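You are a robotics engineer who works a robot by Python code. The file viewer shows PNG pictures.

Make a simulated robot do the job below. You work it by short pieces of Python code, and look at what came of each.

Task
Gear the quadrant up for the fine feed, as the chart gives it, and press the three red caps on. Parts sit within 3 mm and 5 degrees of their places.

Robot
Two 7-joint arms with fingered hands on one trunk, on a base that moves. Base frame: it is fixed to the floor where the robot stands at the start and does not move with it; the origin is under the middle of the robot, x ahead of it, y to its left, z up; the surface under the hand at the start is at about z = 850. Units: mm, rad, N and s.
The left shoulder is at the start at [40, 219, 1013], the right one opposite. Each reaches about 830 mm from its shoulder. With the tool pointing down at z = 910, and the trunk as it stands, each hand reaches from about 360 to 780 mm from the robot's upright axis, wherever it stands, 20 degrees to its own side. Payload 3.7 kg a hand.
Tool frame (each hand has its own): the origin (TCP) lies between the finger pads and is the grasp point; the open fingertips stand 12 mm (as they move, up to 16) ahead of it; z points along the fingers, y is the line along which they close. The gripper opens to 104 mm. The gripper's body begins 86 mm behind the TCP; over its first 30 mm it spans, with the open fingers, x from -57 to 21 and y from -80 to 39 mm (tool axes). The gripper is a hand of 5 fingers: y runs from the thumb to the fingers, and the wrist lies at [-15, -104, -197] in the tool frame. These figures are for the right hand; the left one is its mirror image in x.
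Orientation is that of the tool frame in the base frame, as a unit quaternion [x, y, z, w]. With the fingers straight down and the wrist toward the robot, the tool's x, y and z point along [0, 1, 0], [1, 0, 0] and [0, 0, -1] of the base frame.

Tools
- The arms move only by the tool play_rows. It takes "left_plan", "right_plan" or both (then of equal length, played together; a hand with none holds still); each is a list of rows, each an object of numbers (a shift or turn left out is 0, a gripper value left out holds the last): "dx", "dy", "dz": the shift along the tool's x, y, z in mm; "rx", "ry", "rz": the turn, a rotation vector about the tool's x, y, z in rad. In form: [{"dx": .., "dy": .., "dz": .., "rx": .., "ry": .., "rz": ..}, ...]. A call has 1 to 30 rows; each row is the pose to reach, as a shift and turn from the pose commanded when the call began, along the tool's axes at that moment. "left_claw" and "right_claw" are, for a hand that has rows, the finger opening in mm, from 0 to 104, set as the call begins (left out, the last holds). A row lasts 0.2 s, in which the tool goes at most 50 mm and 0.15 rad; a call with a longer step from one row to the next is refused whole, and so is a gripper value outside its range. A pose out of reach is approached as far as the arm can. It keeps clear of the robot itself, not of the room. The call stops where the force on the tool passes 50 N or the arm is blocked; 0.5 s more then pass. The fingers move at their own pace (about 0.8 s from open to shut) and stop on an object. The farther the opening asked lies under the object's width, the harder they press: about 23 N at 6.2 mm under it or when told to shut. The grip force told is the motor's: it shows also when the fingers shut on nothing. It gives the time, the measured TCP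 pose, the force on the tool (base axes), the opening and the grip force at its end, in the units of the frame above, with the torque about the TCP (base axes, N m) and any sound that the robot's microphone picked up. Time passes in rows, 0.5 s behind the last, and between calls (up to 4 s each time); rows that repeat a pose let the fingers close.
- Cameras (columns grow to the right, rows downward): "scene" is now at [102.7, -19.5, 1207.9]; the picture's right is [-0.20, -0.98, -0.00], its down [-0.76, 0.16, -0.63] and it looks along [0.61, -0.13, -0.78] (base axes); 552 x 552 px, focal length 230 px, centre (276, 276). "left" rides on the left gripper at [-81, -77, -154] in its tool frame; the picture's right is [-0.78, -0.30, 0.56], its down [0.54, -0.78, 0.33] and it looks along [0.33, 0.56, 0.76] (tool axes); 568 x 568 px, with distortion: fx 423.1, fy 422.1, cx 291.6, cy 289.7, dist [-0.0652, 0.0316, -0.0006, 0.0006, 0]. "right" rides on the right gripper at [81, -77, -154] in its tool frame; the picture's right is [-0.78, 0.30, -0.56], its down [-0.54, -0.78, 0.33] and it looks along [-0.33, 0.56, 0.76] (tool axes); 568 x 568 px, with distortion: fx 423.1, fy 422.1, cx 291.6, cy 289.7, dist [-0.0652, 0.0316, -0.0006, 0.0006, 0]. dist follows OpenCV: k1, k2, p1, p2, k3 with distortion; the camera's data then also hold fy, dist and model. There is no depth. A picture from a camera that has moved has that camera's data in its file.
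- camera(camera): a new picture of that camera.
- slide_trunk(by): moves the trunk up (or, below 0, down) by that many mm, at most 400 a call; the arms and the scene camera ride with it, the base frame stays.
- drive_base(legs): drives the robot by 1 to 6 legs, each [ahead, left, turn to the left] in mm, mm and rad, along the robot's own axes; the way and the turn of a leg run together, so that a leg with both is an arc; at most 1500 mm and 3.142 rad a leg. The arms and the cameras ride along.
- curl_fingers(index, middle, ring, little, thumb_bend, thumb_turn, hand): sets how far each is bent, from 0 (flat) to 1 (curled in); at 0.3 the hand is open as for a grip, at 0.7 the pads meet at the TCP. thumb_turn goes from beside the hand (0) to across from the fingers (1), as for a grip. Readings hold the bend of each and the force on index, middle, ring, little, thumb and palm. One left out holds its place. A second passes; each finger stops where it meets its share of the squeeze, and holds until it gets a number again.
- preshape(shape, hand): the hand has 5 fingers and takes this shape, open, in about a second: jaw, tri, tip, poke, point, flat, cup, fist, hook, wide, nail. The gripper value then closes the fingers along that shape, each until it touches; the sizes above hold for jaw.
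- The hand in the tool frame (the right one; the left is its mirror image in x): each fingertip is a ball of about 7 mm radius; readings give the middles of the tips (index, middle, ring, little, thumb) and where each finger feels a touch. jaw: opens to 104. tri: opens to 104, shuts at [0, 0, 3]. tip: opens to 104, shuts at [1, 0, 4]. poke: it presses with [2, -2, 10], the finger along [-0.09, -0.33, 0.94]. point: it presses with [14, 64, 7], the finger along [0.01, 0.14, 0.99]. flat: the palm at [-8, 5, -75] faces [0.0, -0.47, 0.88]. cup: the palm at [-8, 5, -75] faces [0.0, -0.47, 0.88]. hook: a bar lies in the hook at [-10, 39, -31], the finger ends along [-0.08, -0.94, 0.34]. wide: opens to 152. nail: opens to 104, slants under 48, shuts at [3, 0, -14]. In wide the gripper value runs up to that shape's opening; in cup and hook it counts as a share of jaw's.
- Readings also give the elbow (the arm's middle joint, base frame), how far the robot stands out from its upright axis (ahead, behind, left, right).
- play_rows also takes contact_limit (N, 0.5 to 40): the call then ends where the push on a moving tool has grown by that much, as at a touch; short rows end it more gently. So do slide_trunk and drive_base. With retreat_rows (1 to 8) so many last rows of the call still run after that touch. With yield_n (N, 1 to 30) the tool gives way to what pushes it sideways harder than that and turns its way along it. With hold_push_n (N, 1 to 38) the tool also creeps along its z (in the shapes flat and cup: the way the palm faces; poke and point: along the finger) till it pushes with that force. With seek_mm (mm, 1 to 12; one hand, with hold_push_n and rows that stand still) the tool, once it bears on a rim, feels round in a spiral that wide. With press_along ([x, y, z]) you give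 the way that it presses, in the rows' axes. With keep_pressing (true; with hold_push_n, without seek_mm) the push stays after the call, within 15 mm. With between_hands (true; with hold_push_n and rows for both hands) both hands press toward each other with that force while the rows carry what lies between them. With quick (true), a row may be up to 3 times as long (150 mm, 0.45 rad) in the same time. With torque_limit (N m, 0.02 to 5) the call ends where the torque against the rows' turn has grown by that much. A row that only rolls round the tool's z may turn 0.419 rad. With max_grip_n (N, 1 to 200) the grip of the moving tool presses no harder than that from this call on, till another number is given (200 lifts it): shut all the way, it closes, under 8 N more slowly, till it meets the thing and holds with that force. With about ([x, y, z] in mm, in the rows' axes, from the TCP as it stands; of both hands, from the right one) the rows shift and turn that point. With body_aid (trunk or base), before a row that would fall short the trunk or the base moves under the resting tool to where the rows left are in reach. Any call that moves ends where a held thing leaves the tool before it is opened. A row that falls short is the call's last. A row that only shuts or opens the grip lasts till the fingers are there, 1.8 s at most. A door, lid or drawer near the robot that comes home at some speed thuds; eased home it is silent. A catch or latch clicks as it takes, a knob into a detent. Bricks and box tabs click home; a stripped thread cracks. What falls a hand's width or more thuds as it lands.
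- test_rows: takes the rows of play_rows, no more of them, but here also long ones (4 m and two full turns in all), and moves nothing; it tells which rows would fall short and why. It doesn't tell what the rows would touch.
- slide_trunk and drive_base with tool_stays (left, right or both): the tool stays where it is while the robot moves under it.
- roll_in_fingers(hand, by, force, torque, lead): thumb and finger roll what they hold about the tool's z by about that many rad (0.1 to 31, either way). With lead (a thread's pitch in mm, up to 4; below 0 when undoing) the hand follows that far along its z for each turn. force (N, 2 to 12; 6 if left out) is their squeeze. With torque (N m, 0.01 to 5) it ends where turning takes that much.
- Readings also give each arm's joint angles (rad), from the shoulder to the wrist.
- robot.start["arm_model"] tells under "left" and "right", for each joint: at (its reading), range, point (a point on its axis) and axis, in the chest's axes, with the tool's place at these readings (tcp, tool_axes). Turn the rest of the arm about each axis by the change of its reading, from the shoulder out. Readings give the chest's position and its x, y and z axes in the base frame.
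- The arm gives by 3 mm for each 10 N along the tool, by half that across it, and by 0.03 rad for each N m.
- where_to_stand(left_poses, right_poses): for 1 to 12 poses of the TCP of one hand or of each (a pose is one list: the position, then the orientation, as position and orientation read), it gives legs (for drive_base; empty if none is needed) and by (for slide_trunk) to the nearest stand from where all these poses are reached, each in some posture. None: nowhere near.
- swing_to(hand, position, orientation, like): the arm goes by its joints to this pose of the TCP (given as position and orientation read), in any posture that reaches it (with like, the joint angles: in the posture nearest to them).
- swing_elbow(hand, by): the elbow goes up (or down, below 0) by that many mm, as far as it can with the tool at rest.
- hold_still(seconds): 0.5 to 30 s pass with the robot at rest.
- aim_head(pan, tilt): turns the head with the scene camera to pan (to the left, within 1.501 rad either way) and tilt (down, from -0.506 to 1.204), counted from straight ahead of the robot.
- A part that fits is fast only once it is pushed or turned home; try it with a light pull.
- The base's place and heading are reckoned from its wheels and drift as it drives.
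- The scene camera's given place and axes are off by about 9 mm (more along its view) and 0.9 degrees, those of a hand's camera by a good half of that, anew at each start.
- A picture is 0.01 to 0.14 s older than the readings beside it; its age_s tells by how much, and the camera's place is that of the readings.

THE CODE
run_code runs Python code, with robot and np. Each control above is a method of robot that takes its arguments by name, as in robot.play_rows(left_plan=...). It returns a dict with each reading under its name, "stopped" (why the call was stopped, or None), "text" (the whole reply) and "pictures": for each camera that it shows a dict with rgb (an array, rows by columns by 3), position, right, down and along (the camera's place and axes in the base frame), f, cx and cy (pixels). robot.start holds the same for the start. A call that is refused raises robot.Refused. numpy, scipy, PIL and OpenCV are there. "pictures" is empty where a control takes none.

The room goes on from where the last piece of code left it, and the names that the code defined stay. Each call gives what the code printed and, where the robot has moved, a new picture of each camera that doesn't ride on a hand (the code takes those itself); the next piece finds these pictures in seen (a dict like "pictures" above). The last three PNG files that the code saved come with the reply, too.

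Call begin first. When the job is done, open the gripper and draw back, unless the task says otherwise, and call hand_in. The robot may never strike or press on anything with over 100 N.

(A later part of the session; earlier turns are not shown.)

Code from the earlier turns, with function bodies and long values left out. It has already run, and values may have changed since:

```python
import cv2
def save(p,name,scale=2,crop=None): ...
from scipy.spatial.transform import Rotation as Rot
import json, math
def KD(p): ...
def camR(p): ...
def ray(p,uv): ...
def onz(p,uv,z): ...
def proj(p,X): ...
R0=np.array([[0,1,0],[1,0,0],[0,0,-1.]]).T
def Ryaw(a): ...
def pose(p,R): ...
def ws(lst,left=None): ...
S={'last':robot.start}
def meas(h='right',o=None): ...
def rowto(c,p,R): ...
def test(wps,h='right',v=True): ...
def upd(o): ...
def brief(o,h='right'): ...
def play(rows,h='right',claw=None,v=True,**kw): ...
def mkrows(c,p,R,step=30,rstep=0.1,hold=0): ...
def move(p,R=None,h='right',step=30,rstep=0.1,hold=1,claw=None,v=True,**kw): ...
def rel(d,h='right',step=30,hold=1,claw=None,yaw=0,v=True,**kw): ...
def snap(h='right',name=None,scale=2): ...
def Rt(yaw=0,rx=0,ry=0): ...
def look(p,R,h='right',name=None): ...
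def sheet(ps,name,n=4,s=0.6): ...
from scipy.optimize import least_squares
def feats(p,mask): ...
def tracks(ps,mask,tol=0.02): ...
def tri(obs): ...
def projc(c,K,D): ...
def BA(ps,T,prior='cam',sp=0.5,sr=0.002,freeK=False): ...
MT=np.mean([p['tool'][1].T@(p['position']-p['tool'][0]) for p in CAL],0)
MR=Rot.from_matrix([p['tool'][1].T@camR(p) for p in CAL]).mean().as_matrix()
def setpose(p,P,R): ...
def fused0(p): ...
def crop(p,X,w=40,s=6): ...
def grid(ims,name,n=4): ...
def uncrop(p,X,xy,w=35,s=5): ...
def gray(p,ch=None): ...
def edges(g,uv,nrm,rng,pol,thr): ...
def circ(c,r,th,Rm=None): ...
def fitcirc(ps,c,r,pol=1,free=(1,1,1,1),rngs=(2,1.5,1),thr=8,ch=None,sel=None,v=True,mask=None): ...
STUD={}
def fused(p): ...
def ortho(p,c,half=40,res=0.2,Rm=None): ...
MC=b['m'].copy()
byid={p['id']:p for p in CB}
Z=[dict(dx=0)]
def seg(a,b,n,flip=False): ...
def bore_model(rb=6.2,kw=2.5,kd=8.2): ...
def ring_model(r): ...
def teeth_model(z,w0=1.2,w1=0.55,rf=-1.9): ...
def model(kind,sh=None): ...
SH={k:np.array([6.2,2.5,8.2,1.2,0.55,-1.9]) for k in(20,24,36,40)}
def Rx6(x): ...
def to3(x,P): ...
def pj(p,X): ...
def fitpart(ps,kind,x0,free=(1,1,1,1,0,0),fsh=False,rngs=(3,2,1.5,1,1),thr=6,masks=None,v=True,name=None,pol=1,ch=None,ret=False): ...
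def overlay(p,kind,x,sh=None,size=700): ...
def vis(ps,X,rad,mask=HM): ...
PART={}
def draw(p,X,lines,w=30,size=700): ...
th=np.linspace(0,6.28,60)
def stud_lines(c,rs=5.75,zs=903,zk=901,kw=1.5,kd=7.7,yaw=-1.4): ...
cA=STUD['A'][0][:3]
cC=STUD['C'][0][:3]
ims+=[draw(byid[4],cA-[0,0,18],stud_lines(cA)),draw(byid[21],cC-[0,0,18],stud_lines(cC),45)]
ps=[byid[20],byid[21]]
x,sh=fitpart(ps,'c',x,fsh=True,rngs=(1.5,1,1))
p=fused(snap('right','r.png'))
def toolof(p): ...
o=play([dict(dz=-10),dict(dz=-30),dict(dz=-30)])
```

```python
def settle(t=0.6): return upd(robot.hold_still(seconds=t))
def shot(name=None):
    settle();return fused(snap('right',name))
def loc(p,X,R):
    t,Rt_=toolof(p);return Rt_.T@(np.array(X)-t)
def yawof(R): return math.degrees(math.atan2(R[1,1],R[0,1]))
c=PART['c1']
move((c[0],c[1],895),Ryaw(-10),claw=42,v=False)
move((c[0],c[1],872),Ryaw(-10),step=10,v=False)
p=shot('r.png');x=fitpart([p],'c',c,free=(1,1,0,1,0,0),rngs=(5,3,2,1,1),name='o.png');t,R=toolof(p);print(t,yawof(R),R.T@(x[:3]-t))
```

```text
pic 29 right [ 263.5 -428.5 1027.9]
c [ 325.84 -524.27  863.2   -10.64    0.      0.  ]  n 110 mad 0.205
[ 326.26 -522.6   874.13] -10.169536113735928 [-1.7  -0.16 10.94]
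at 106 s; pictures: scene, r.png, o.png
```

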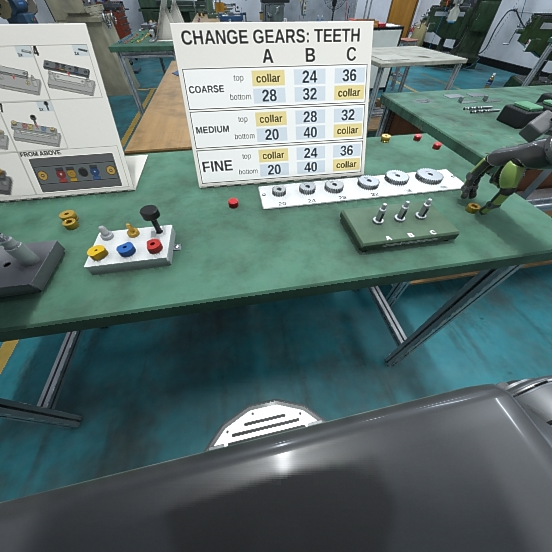

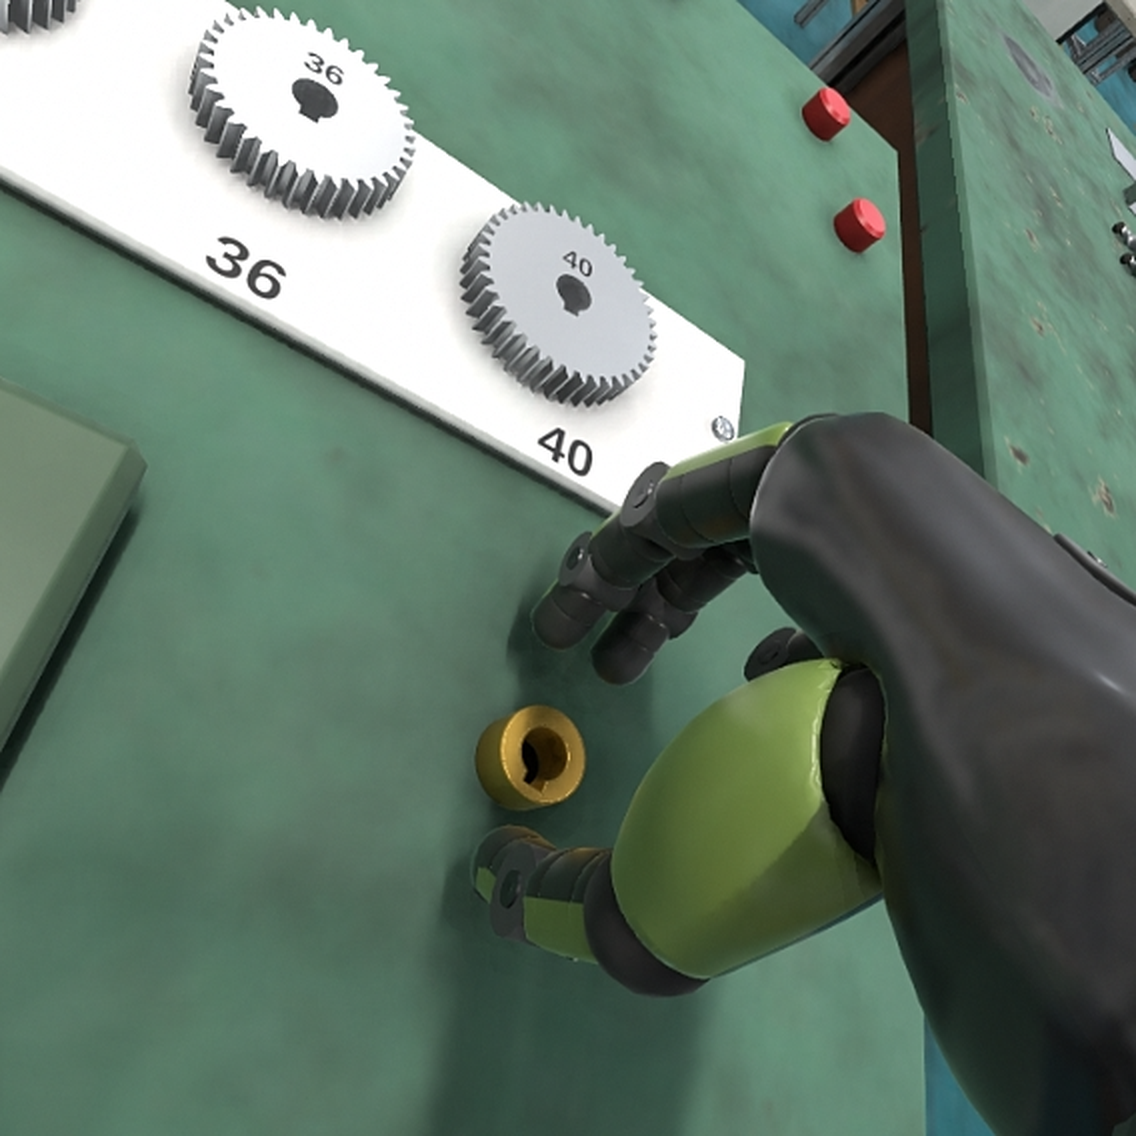

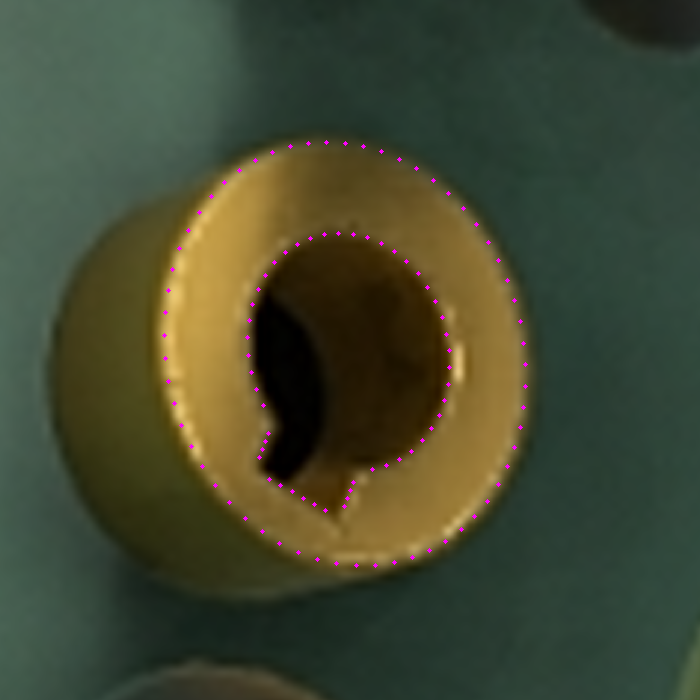

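```python
def tmove(d,rz=0,n=None,hold=2,h='right',step=5,rv=None,**kw):
    d=np.array(d,float);rv=np.array([0,0,rz]) if rv is None else np.array(rv)
    n=n or max(1,int(np.ceil(max(np.linalg.norm(d)/step,np.linalg.norm(rv)/0.08))))
    rows=[dict(zip(('dx','dy','dz','rx','ry','rz'),[float(v) for v in np.r_[d,rv]*min(1,(i+1)/n)])) for i in range(n+hold)]
    return play(rows,h,**kw)
o=tmove((-1.7,-0.6,10.6),claw=32)
p=shot();x=fitpart([p],'c',c,free=(1,1,0,1,0,0),rngs=(5,3,2,1,1));t,R=toolof(p);print(t,yawof(R),R.T@(x[:3]-t))
o=play(Z*6,claw=0,max_grip_n=12);print(o['right_fingertips'],o.get('right_touch'))
p=shot('r.png');x=fitpart([p],'c',x,free=(1,1,0,1,0,0),rngs=(5,3,2,1,1),name='o.png');t,R=toolof(p);print(t,yawof(R),R.T@(x[:3]-t))
```

```text
t=107.2 stop=None p=[325.5, -525.0, 863.1] q=[0.764, 0.645, 0.001, 0.002] F=[0.1, 0.2, 0.2] T=[-0.01, 0.03, -0.02] gap=30.0 grip=0.1 ff=[0.0, 0.0, 0.0, 0.0, 0.1, 0.1]
   left_mean force: [-0.42, 0.13, 0.01]
   right_mean force: [-0.07, 0.37, 0.19]
   right joints allow a turn about the tool's z of: [2.967, -1.92]
pic 30 right [ 261.6 -430.2 1016.6]
c [ 326.09 -524.04  863.2    -9.51    0.      0.  ]  n 96 mad 0.199
[ 324.94 -524.49  863.06] -9.650145460392478 [ 0.64  1.06 -0.14]
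t=110.1 stop=None p=[325.5, -525.0, 863.2] q=[0.764, 0.645, 0.001, 0.002] F=[0.4, 0.2, -0.5] T=[0.01, 0.0, 0.0] gap=16.5 grip=11.5 ff=[5.9, 5.2, 0.0, 0.0, 11.1, 0.0]
   left_mean force: [-0.03, -0.02, 0.16]
   right_mean force: [0.06, 0.06, 0.04]
   right_touch: [[6.7, 10.8, 4.7], [-5.7, 10.0, 3.7], None, None, [0.8, -9.7, 3.1]]
   right joints allow a turn about the tool's z of: [2.967, -1.92]
[[8.8, 15.7, 3.8], [-9.4, 14.1, 4.2], [-25.0, -5.8, -64.5], [-36.4, -6.5, -70.7], [0.1, -15.9, 2.9]] [[6.7, 10.8, 4.7], [-5.7, 10.0, 3.7], None, None, [0.8, -9.7, 3.1]]
pic 31 right [ 261.6 -430.2 1016.6]
c [ 326.67 -523.99  863.2   -11.54    0.      0.  ]  n 87 mad 0.24
[ 324.94 -524.55  863.02] -9.651437582867581 [ 0.84  1.62 -0.18]
at 111 s; pictures: scene, r.png, o.png
```

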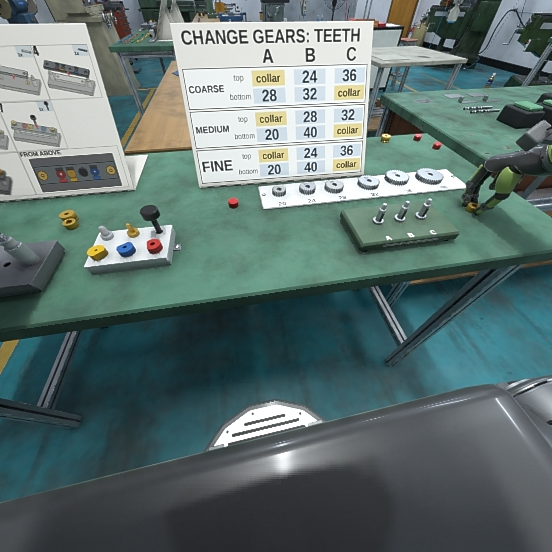

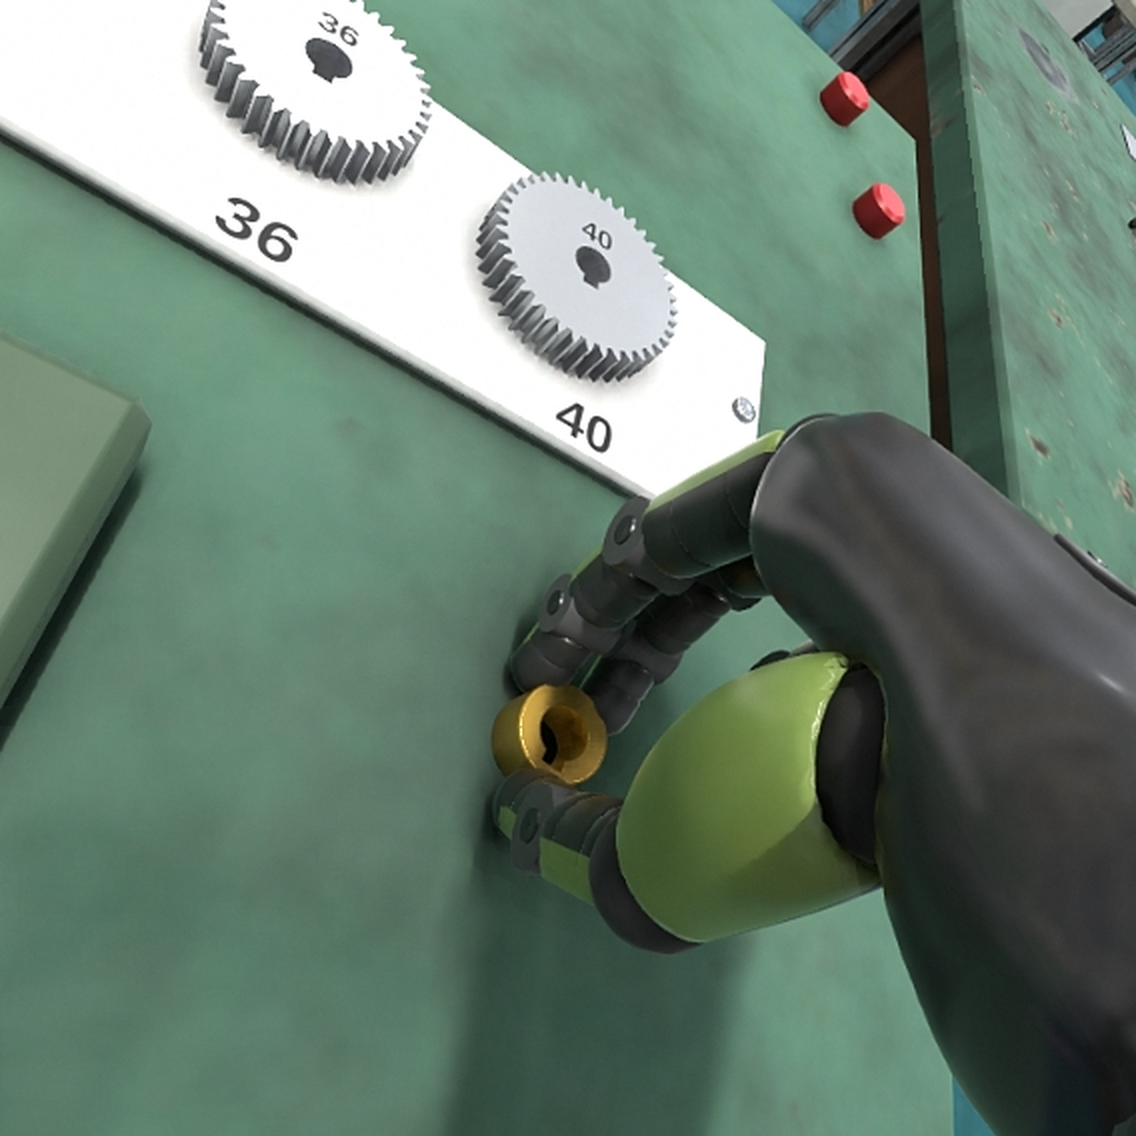

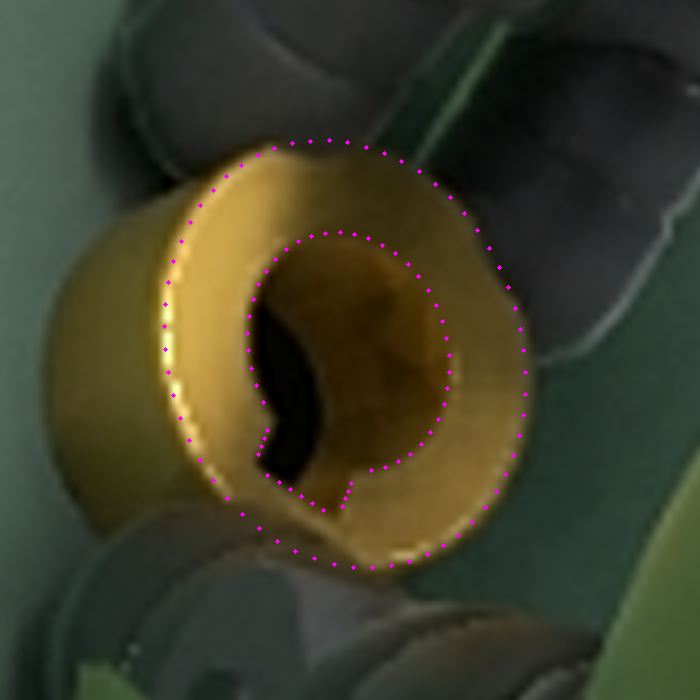

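```python
QY=math.degrees(math.atan2(STUD['C'][0][0]-STUD['A'][0][0],-(STUD['C'][0][1]-STUD['A'][0][1])));print('quadrant yaw',QY)
SP={n:np.r_[0.5*(STUD[n][0][:2]+STUD[n][1][:2])] for n in 'ABC'};print(SP)
def inhand(p,x):
    t,R=toolof(p);return R.T@(x[:3]-t),R.T@Rx6(x)
def x6(c,Rm):
    z=Rm[:,2];ax=np.cross([0,0,1],z);s=np.linalg.norm(ax);rv=ax/s*math.asin(s) if s>1e-9 else np.zeros(3)
    M=Rot.from_rotvec(rv).as_matrix().T@Rm
    return np.r_[c,math.degrees(math.atan2(M[1,0],M[0,0])),np.degrees(rv[:2])]
def predict(p,H):
    t,R=toolof(p);return x6(t+R@H[0],R@H[1])
HM2=np.full((568,568),255,np.uint8)
cv2.fillPoly(HM2,[np.array([(262,300),(275,275),(310,235),(395,200),(440,200),(568,280),(568,568),(440,568),(430,465),(345,485),(290,460),(255,440),(243,405),(260,385),(300,395),(312,375),(325,340),(290,335)],np.int32)],0)
def localize(p,items,mask=HM2,v=True,rngs=(2.5,1.5,1,1),sp=0.4,sr=0.001):
    # items: list of (points3d, normals3d, channel)
    P0=p['position'];R0_=camR(p);y=np.zeros(6)
    mk=lambda y:setpose(p,P0+y[:3],R0_@Rot.from_rotvec(y[3:]/200).as_matrix())
    g={}
    for rng in rngs:
        q=mk(y);O=[]
        for X,N,ch in items:
            if ch not in g:g[ch]=gray(p,ch)
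            if ((X-P0)@R0_)[:,2].min()<50: continue
            uv=pj(q,X);tg=pj(q,X+0.1*np.cross([0,0,1],N))-uv
            n=np.c_[tg[:,1],-tg[:,0]];n/=np.linalg.norm(n,axis=1)[:,None];n*=np.sign(np.sum(n*(pj(q,X+0.1*N)-uv),1))[:,None]
            e,ok,mx=edges(g[ch],uv,n,rng,1,7)
            ok&=mask[np.clip(uv[:,1],0,567).astype(int),np.clip(uv[:,0],0,567).astype(int)]>0
            if ok.sum()>8:O.append((X[ok],e[ok],n[ok]))
        if not O: print('no features');return p
        X,E,Nn=[np.vstack(a) for a in zip(*O)]
        def f(y):
            r=np.sum((pj(mk(y),X)-E)*Nn,1)/0.25
            return np.r_[0.5*np.sign(r)*np.sqrt(np.log1p(r*r)*2),y[:3]/sp,y[3:]/(sr*200)]
        s=least_squares(f,y,diff_step=None,x_scale=1,method='lm');y=s.x
    if v:print('loc',y,'n',[len(o[0]) for o in O],'mad',np.median(np.abs(np.sum((pj(mk(y),X)-E)*Nn,1))).round(3))
    return mk(y)
def item_circ(c,n=40):
    th=np.linspace(0,2*np.pi,n,endpoint=False);return circ(c[:3],c[3],th),circ((0,0,0),1,th),None
def item_part(k,x):
    P,N=model(k);return to3(x,P),np.c_[N,np.zeros(len(N))]@Rx6(x).T,((0.8,0.5,-0.3) if k=='c' else (1,0,0) if k=='cap' else None)
def mask_held(p,x,r):
    m=HM2.copy();th=np.linspace(0,6.28,40)
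    uv=np.vstack([pj(p,circ(x[:3],r+1.5,th)),pj(p,circ(x[:3]-[0,0,12],r+1.5,th))])
    cv2.fillConvexPoly(m,cv2.convexHull(uv.astype(np.int32)),0);return m
H=inhand(p,x)
def goal(H,c,yaw):
    R=Rot.from_euler('z',yaw,degrees=True).as_matrix()@H[1].T
    return np.array(c)-R@H[0],R
tmove((0,0,-16),step=8,hold=0);rel((0,0,70),v=False)
t,R=goal(H,np.r_[SP['C'],936],QY)
move(t+[0,0,10],R,v=False);move(t,R,step=10)
p=shot('r.png');xp=predict(p,H)
items=[item_circ(STUD[n][i]) for n in 'ABC' for i in(0,1)]
q=localize(p,items,mask_held(p,xp,12));xp=predict(q,H);print(xp)
x=fitpart([q],'c',xp,free=(1,1,0,1,0,0),rngs=(3,2,1,1),name='o.png');print('off',x[:2]-SP['C'],x[3]-QY)
```

```text
quadrant yaw -1.4006856983527496
{'A': array([ 302.52, -278.32]), 'B': array([ 301.36, -323.32]), 'C': array([ 300.27, -368.33])}
t=111.7 stop=None p=[325.4, -525.1, 878.8] q=[0.764, 0.645, 0.001, 0.002] F=[0.9, 0.5, -0.5] T=[-0.01, 0.02, -0.01] gap=16.5 grip=12.5 ff=[5.9, 5.2, 0.0, 0.0, 11.0, 0.1]
   right_touch: [[7.3, 11.1, 4.0], [-6.0, 10.6, 3.8], None, None, [1.1, -9.2, 3.0]]
   right joints allow a turn about the tool's z of: [2.967, -1.92]
t=116.0 stop=None p=[297.7, -368.1, 935.3] q=[0.705, 0.71, -0.002, 0.001] F=[0.0, 0.7, -0.1] T=[-0.05, -0.01, 0.02] gap=0.0 grip=12.0 ff=[0.0, 0.1, 0.1, 0.0, 0.0, 0.0]
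   right joints allow a turn about the tool's z of: [2.618, -2.793]
pic 32 right [ 218.  -286.3 1089.5]
loc [-0.26 -0.44 -0.24 -0.18  0.13 -0.04] n [40, 29, 40, 33, 25] mad 0.105
[ 297.99 -368.06  935.58   -1.61   -0.17    0.17]
c [ 297.16 -367.61  935.58    5.65   -0.17    0.17]  n 18 mad 0.2
off [-3.12  0.72] 7.052345159584732
at 117 s; pictures: scene, r.png, o.png
```

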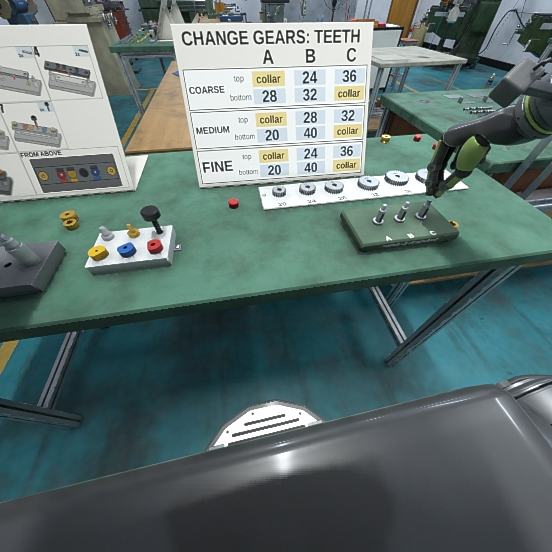

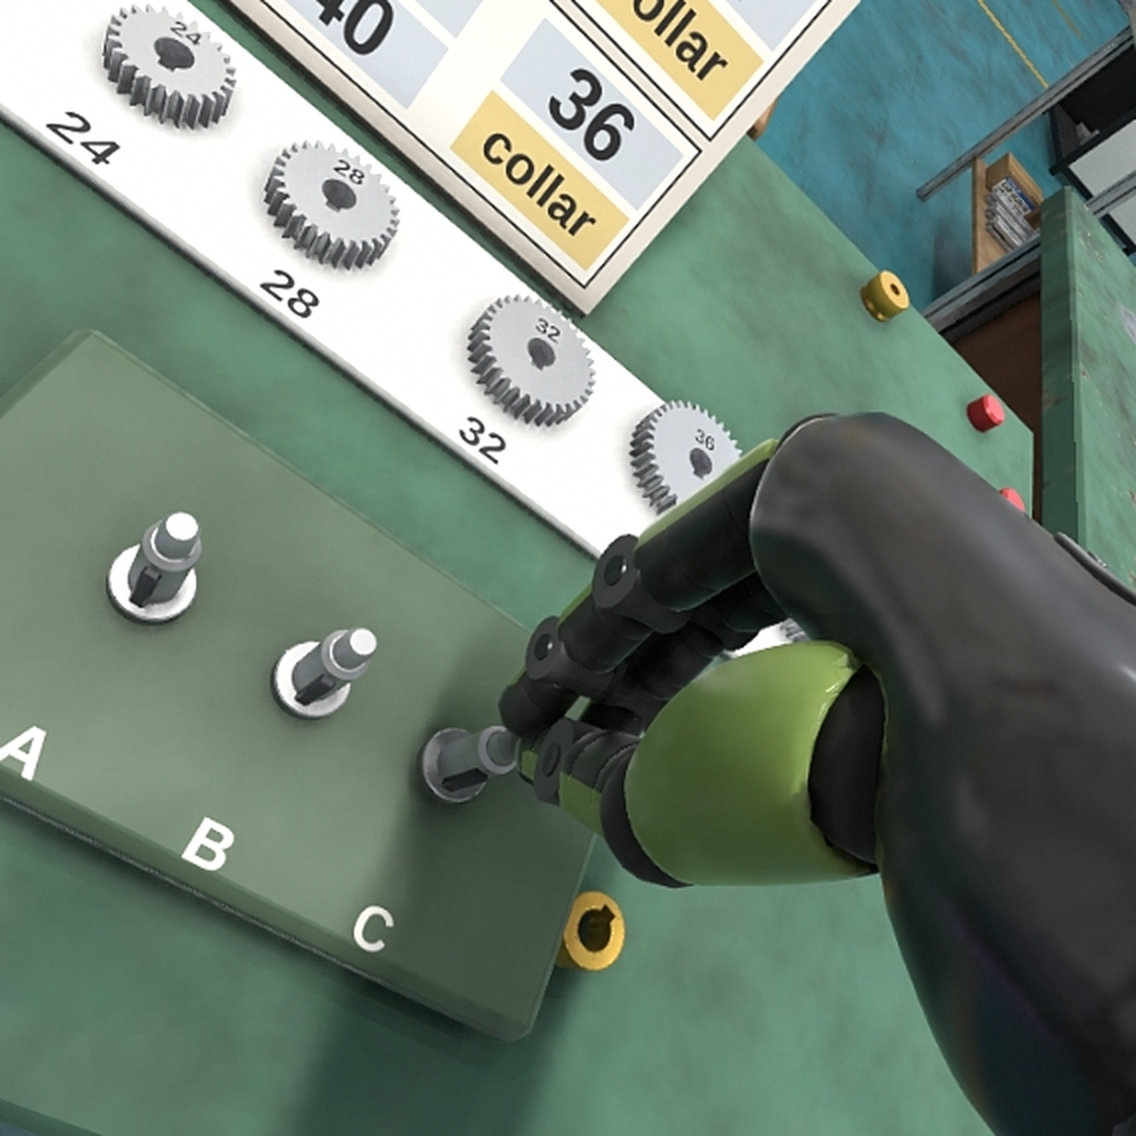

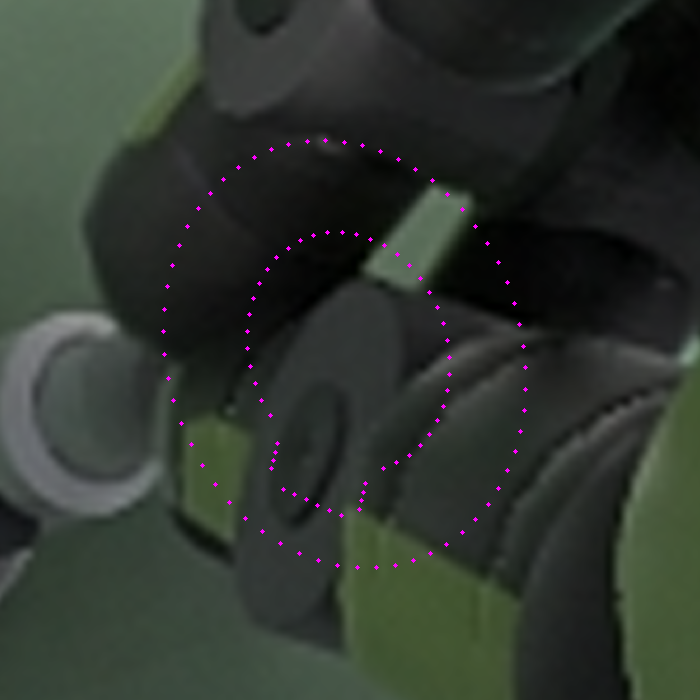

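```python
LOG=[]
def upd(o):
    if 'right_position' in o: S['last']=o;LOG.append({k:v for k,v in o.items() if k!='pictures'})
    return o
def play(rows,h='right',claw=None,v=True,**kw):
    a={h+'_plan':rows}
    if claw is not None: a[h+'_claw']=float(claw)
    o=upd(robot.play_rows(**a,**kw))
    if v or o['stopped']: brief(o,h)
    if o['stopped'] and not any(k in kw for k in('contact_limit','hold_push_n','torque_limit')): raise RuntimeError('stopped: '+o['stopped'])
    return o
def brief(o,h='right'):
    s=f"t={o.get('clock')} p={o[h+'_position']} F={o.get(h+'_mean force',o[h+'_ft_force'])} T={o[h+'_wrist_torque']} gap={o[h+'_finger_gap']} grip={o[h+'_grasp_force']} ff={o.get(h+'_finger forces')}"
    known=set(robot.start.keys())
    for k,v in o.items():
        if k not in known and 'mean force' not in k and 'joints allow' not in k: s+=f"\n   {k}: {v}"
    print(s)
c=onz(p,(298,465),863);print(c)
move((300,-400,950),R0,claw=70,v=False)
pa=fused(look((310,-500,935),Ryaw(0)));pb=fused(look((300,-490,930),Ryaw(50)))
sheet([pa,pb],'sheet.png',2,1.2)
grid([ortho(pa,c,35,0.1),ortho(pb,c,35,0.1)],'g.png',2)
```

```text
[ 282.35 -437.67  863.  ]
pic 33 right [ 233.4 -417.5 1090. ]
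pic 34 right [ 187.5 -499.2 1084.4]
at 123 s; pictures: scene, sheet.png, g.png
```

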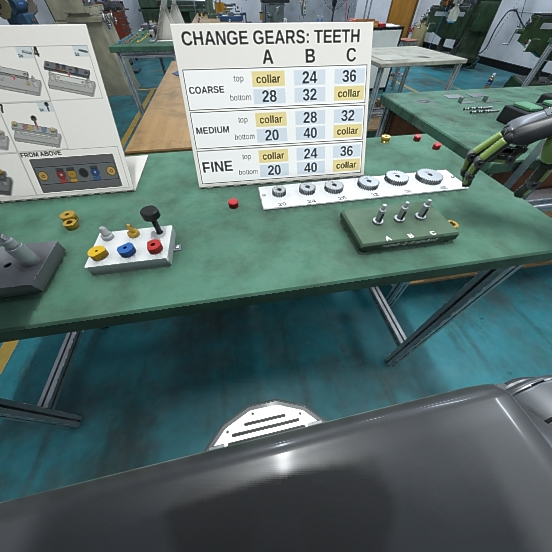

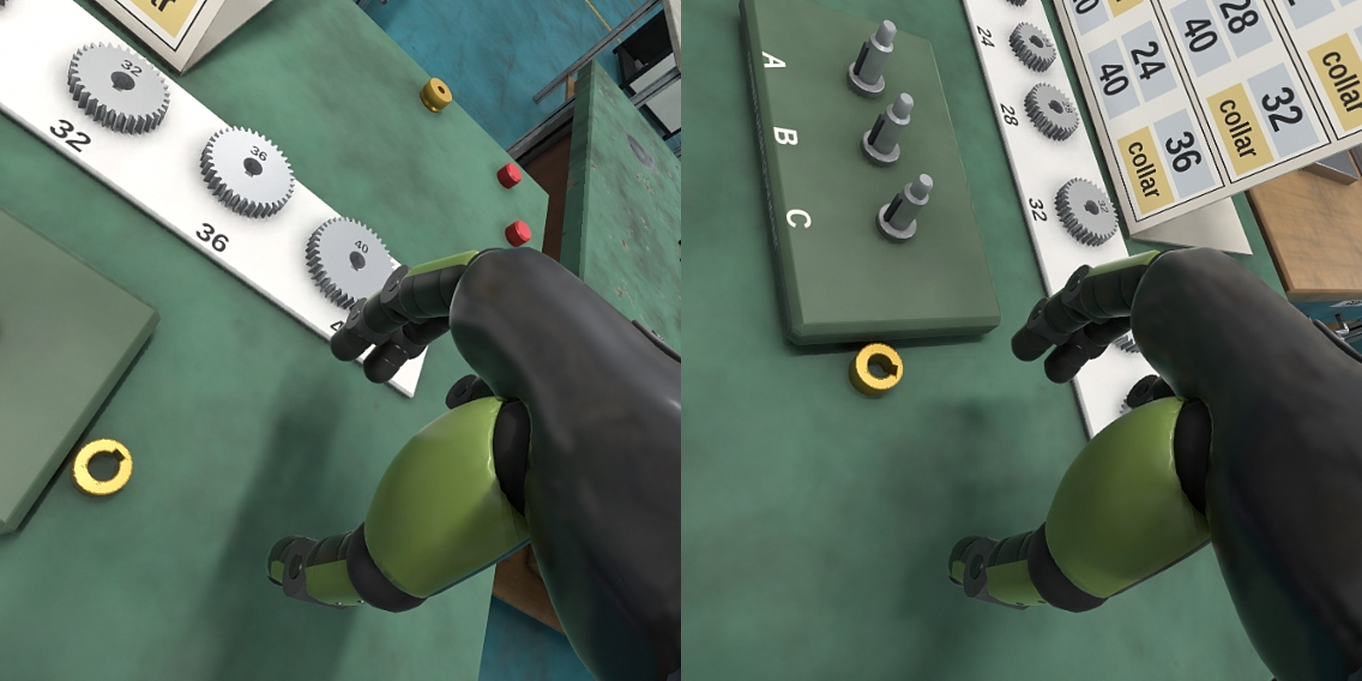

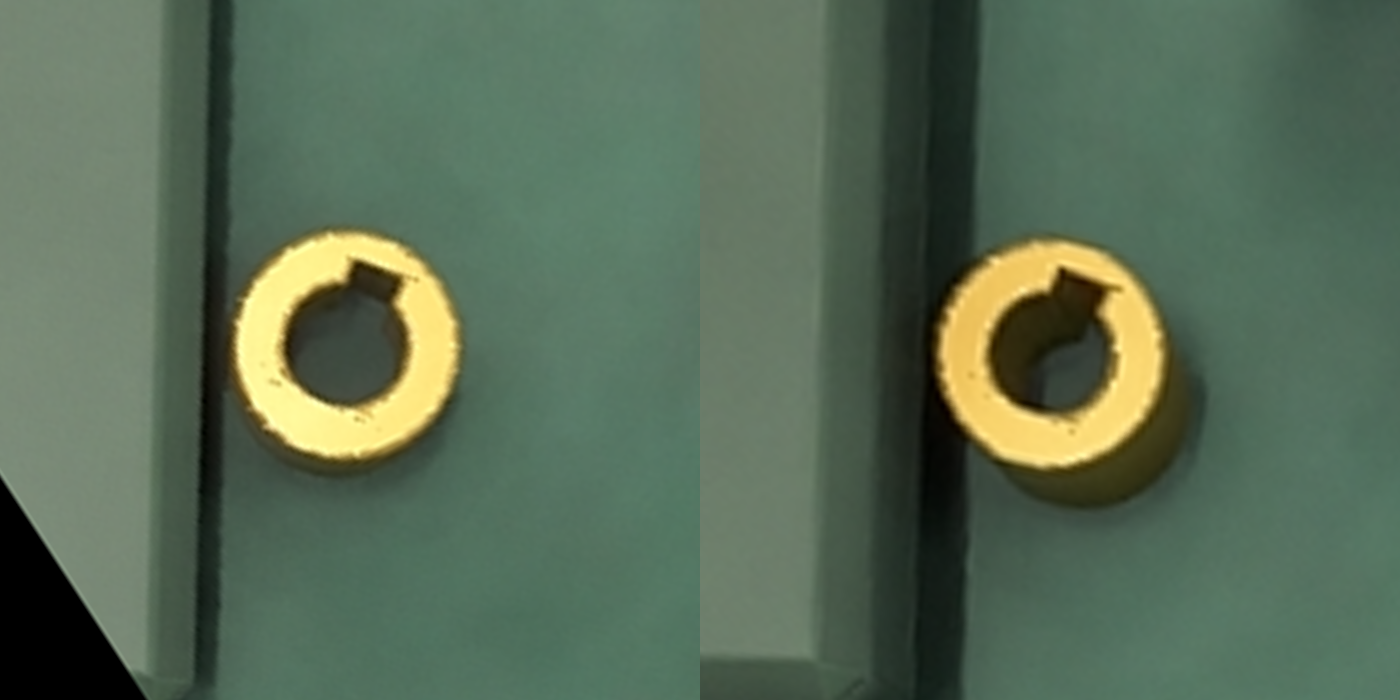

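```python
x=fitpart([pa,pb],'c',np.r_[282.4,-437.5,863,158,0,0],rngs=(3,2,1,1));PART['c1']=x
upd(robot.preshape(shape='tip',hand='right'))
move((x[0],x[1]-1,915),Ryaw(-1.4),claw=40,v=False)
move((x[0],x[1]-1,892),Ryaw(-1.4),step=10,v=False)
p=shot('r.png');x2=fitpart([p],'c',x,free=(1,1,0,1,0,0),rngs=(4,3,2,1,1));print(inhand(p,x2)[0])
```

```text
c [ 283.05 -437.4   860.9   156.47    0.      0.  ]  n 211 mad 0.302
pic 35 right [ 207.8 -354.3 1045.5]
c [ 282.86 -438.3   860.9   156.63    0.      0.  ]  n 104 mad 0.272
[ 0.52 -0.78 31.27]
at 128 s; pictures: scene, r.png
```

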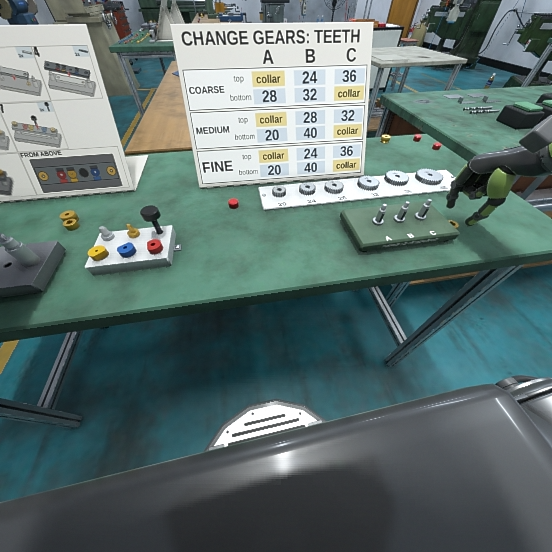

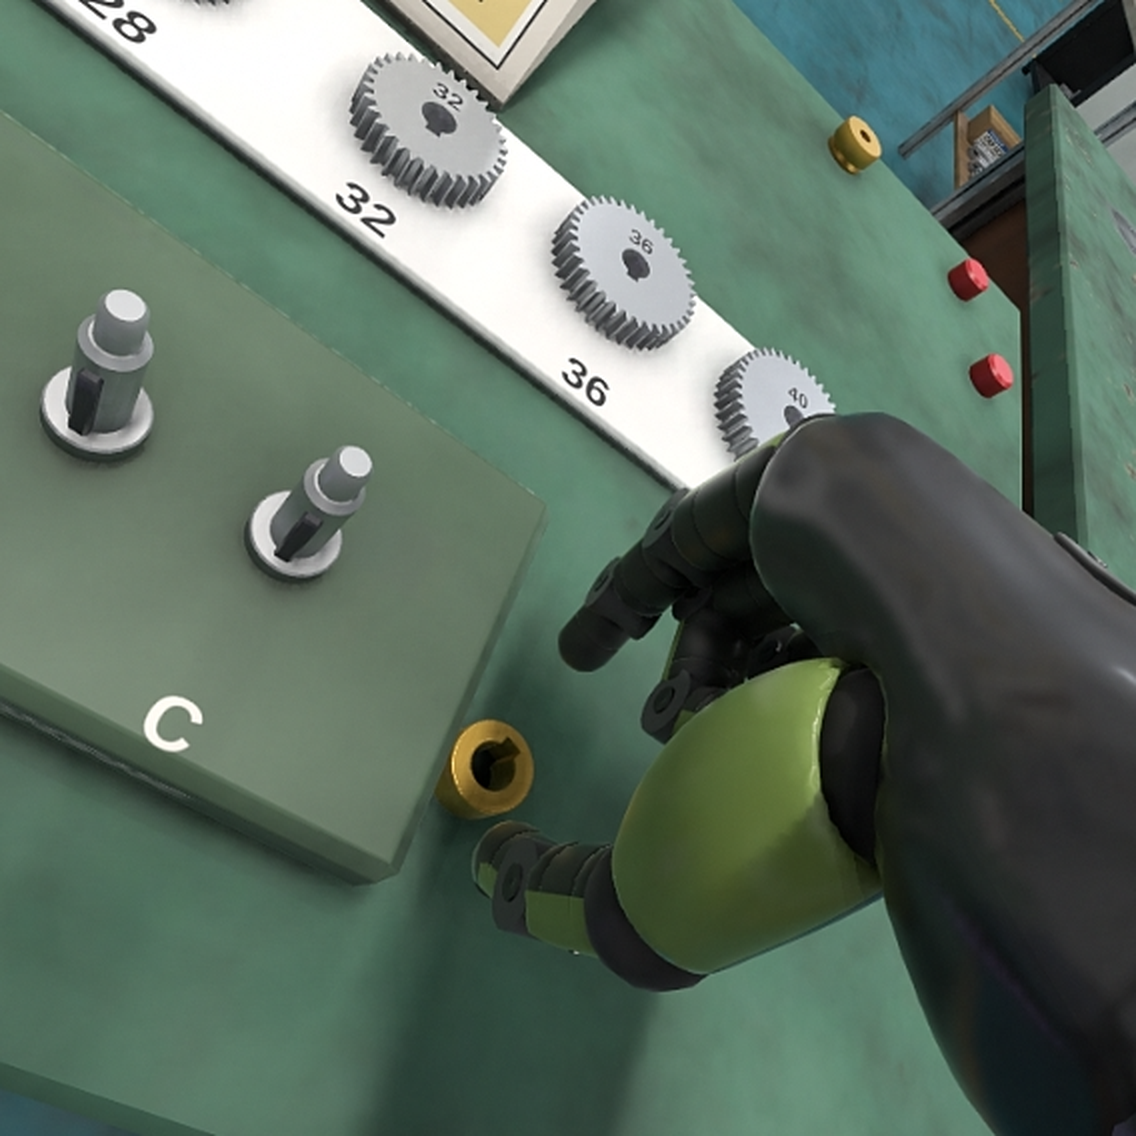

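```python
ZT=850.6
x[2]=ZT+12.2
x2=fitpart([p],'c',x,free=(1,1,0,1,0,0),rngs=(4,3,2,1,1));d=inhand(p,x2)[0];print(d)
o=tmove((d[0]-0.3,d[1],0),claw=34,v=False)
o=tmove((0,0,d[2]-0.3),step=3,contact_limit=3)
p=shot('r.png');x2=fitpart([p],'c',x2,free=(1,1,0,1,0,0),rngs=(4,3,2,1,1),name='o.png');print(inhand(p,x2)[0],toolof(p)[0],o['right_fingertips'])
```

```text
c [ 282.11 -437.53  862.8   157.31    0.      0.  ]  n 107 mad 0.214
[ 1.27 -1.54 29.36]
t=131.3 p=[281.9, -436.5, 862.5] F=[-0.16, -0.04, 0.05] T=[0.0, 0.02, 0.05] gap=32.3 grip=0.0 ff=[0.1, 0.0, 0.0, 0.0, 0.0, 0.0]
pic 36 right [ 205.9 -353.5 1017.1]
c [ 281.85 -437.82  862.8   156.74    0.      0.  ]  n 107 mad 0.158
[-0.59 -0.18  0.45] [ 282.04 -437.23  863.25] [[0.5, 23.5, 4.3], [-8.5, -3.3, -47.1], [-24.9, -7.3, -56.1], [-37.2, -8.5, -62.0], [0.5, -23.8, 3.2]]
at 132 s; pictures: scene, r.png, o.png
```

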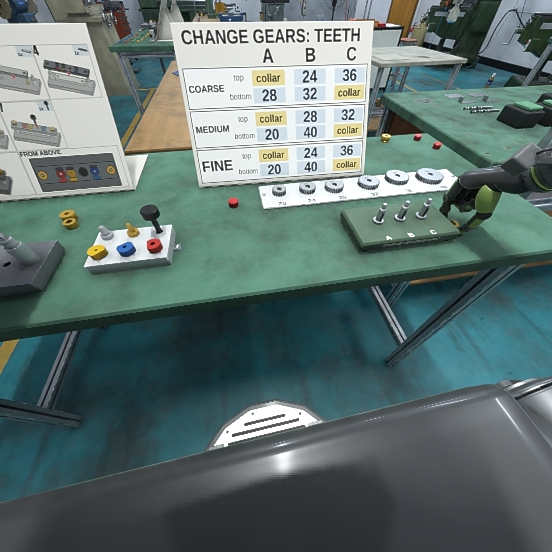

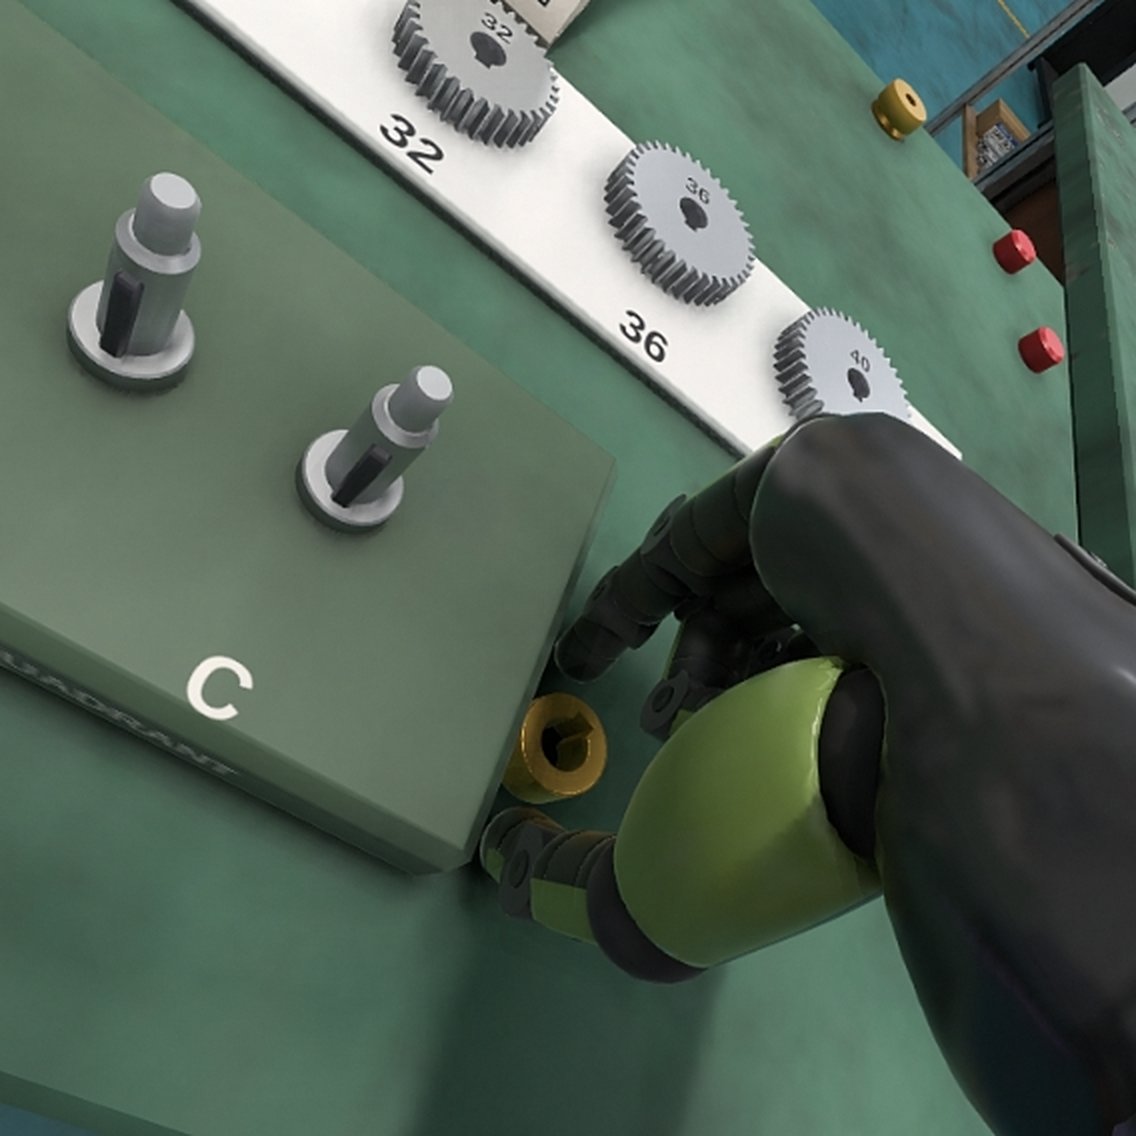

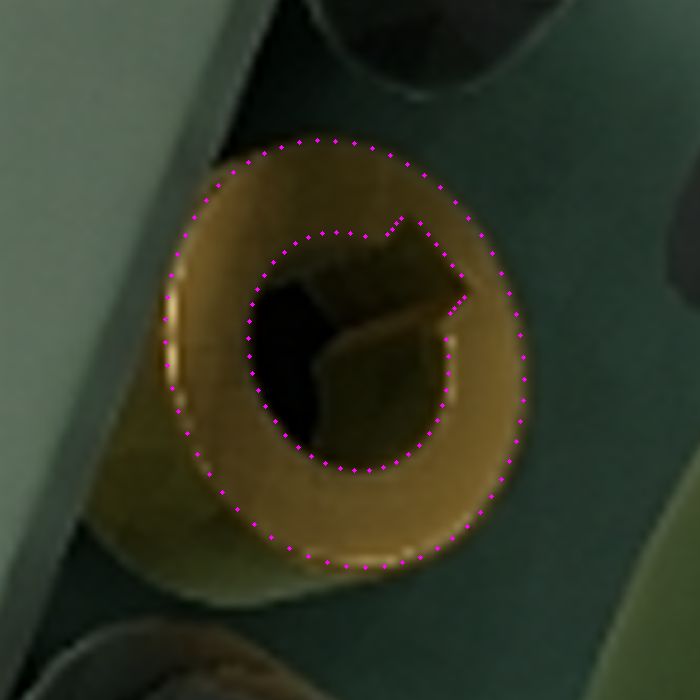

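```python
tmove((-1.0,0,0.3),v=False)
o=play(Z*7,claw=0,max_grip_n=12)
def handcrop(p,w=45,s=5):
    t,R=toolof(p);return crop(p,t+R@np.array([0,0,4]),w,s)[0]
ims=[];ps=[]
def rec():
    p=shot();ps.append(p);ims.append(np.clip(255*(handcrop(p,45,4)/255.)**0.6,0,255).astype(np.uint8));o=S['last'];print('   ',o['clock'],o['right_finger_gap'],o['right_finger forces'],o.get('right_touch'))
rec()
tmove((0,0,-4),v=False);rec()
tmove((-60,0,0),step=15,v=False);rec()
for i in range(5):
    settle(2);rec()
grid(ims,'g.png',4)
```

```text
t=135.0 p=[283.1, -438.9, 863.3] F=[0.23, 0.02, 0.78] T=[0.02, -0.03, 0.0] gap=19.3 grip=5.5 ff=[6.0, 0.0, 0.0, 0.0, 5.2, 0.1]
   right_touch: [[2.3, 10.8, 4.9], None, None, None, [1.1, -12.8, 2.2]]
pic 37 right [ 205.  -353.5 1016.5]
    135.6 19.3 [5.9, 0.0, 0.0, 0.0, 5.2, 0.1] [[1.6, 11.0, 4.5], None, None, None, [0.5, -12.7, 3.4]]
pic 38 right [ 206.3 -354.7 1020.5]
    136.9 19.4 [5.1, 0.0, 0.0, 0.0, 5.1, 0.0] [[1.1, 9.8, 4.5], None, None, None, [0.7, -12.7, 1.5]]
pic 39 right [ 204.5 -413.4 1021. ]
    138.9 19.4 [5.1, 0.1, 0.0, 0.0, 5.0, 0.0] [[0.7, 10.2, 4.0], None, None, None, [1.5, -12.6, 1.4]]
pic 40 right [ 204.5 -413.4 1021. ]
    141.5 19.1 [4.9, 0.0, 0.1, 0.1, 4.9, 0.1] [[2.0, 10.3, 4.5], None, None, None, [2.2, -12.3, 2.0]]
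pic 41 right [ 204.5 -413.4 1021.1]
    144.1 19.0 [5.1, 0.0, 0.1, 0.0, 5.1, 0.0] [[0.9, 10.6, 3.6], None, None, None, [-0.1, -12.9, 2.4]]
pic 42 right [ 204.5 -413.4 1021. ]
    146.7 17.4 [5.1, 0.1, 0.0, 0.1, 5.0, 0.0] [[1.0, 10.3, 4.6], None, None, None, [1.6, -13.1, 3.8]]
pic 43 right [ 204.5 -413.4 1021. ]
    149.3 20.0 [5.0, 0.0, 0.0, 0.0, 5.1, 0.0] [[1.1, 11.9, 4.2], None, None, None, [1.3, -12.5, 1.9]]
pic 44 right [ 204.5 -413.4 1021.1]
    151.9 20.0 [5.0, 0.0, 0.0, 0.0, 5.1, 0.0] [[1.3, 11.0, 3.9], None, None, None, [0.8, -12.5, 2.8]]
at 152 s; pictures: scene, g.png
```

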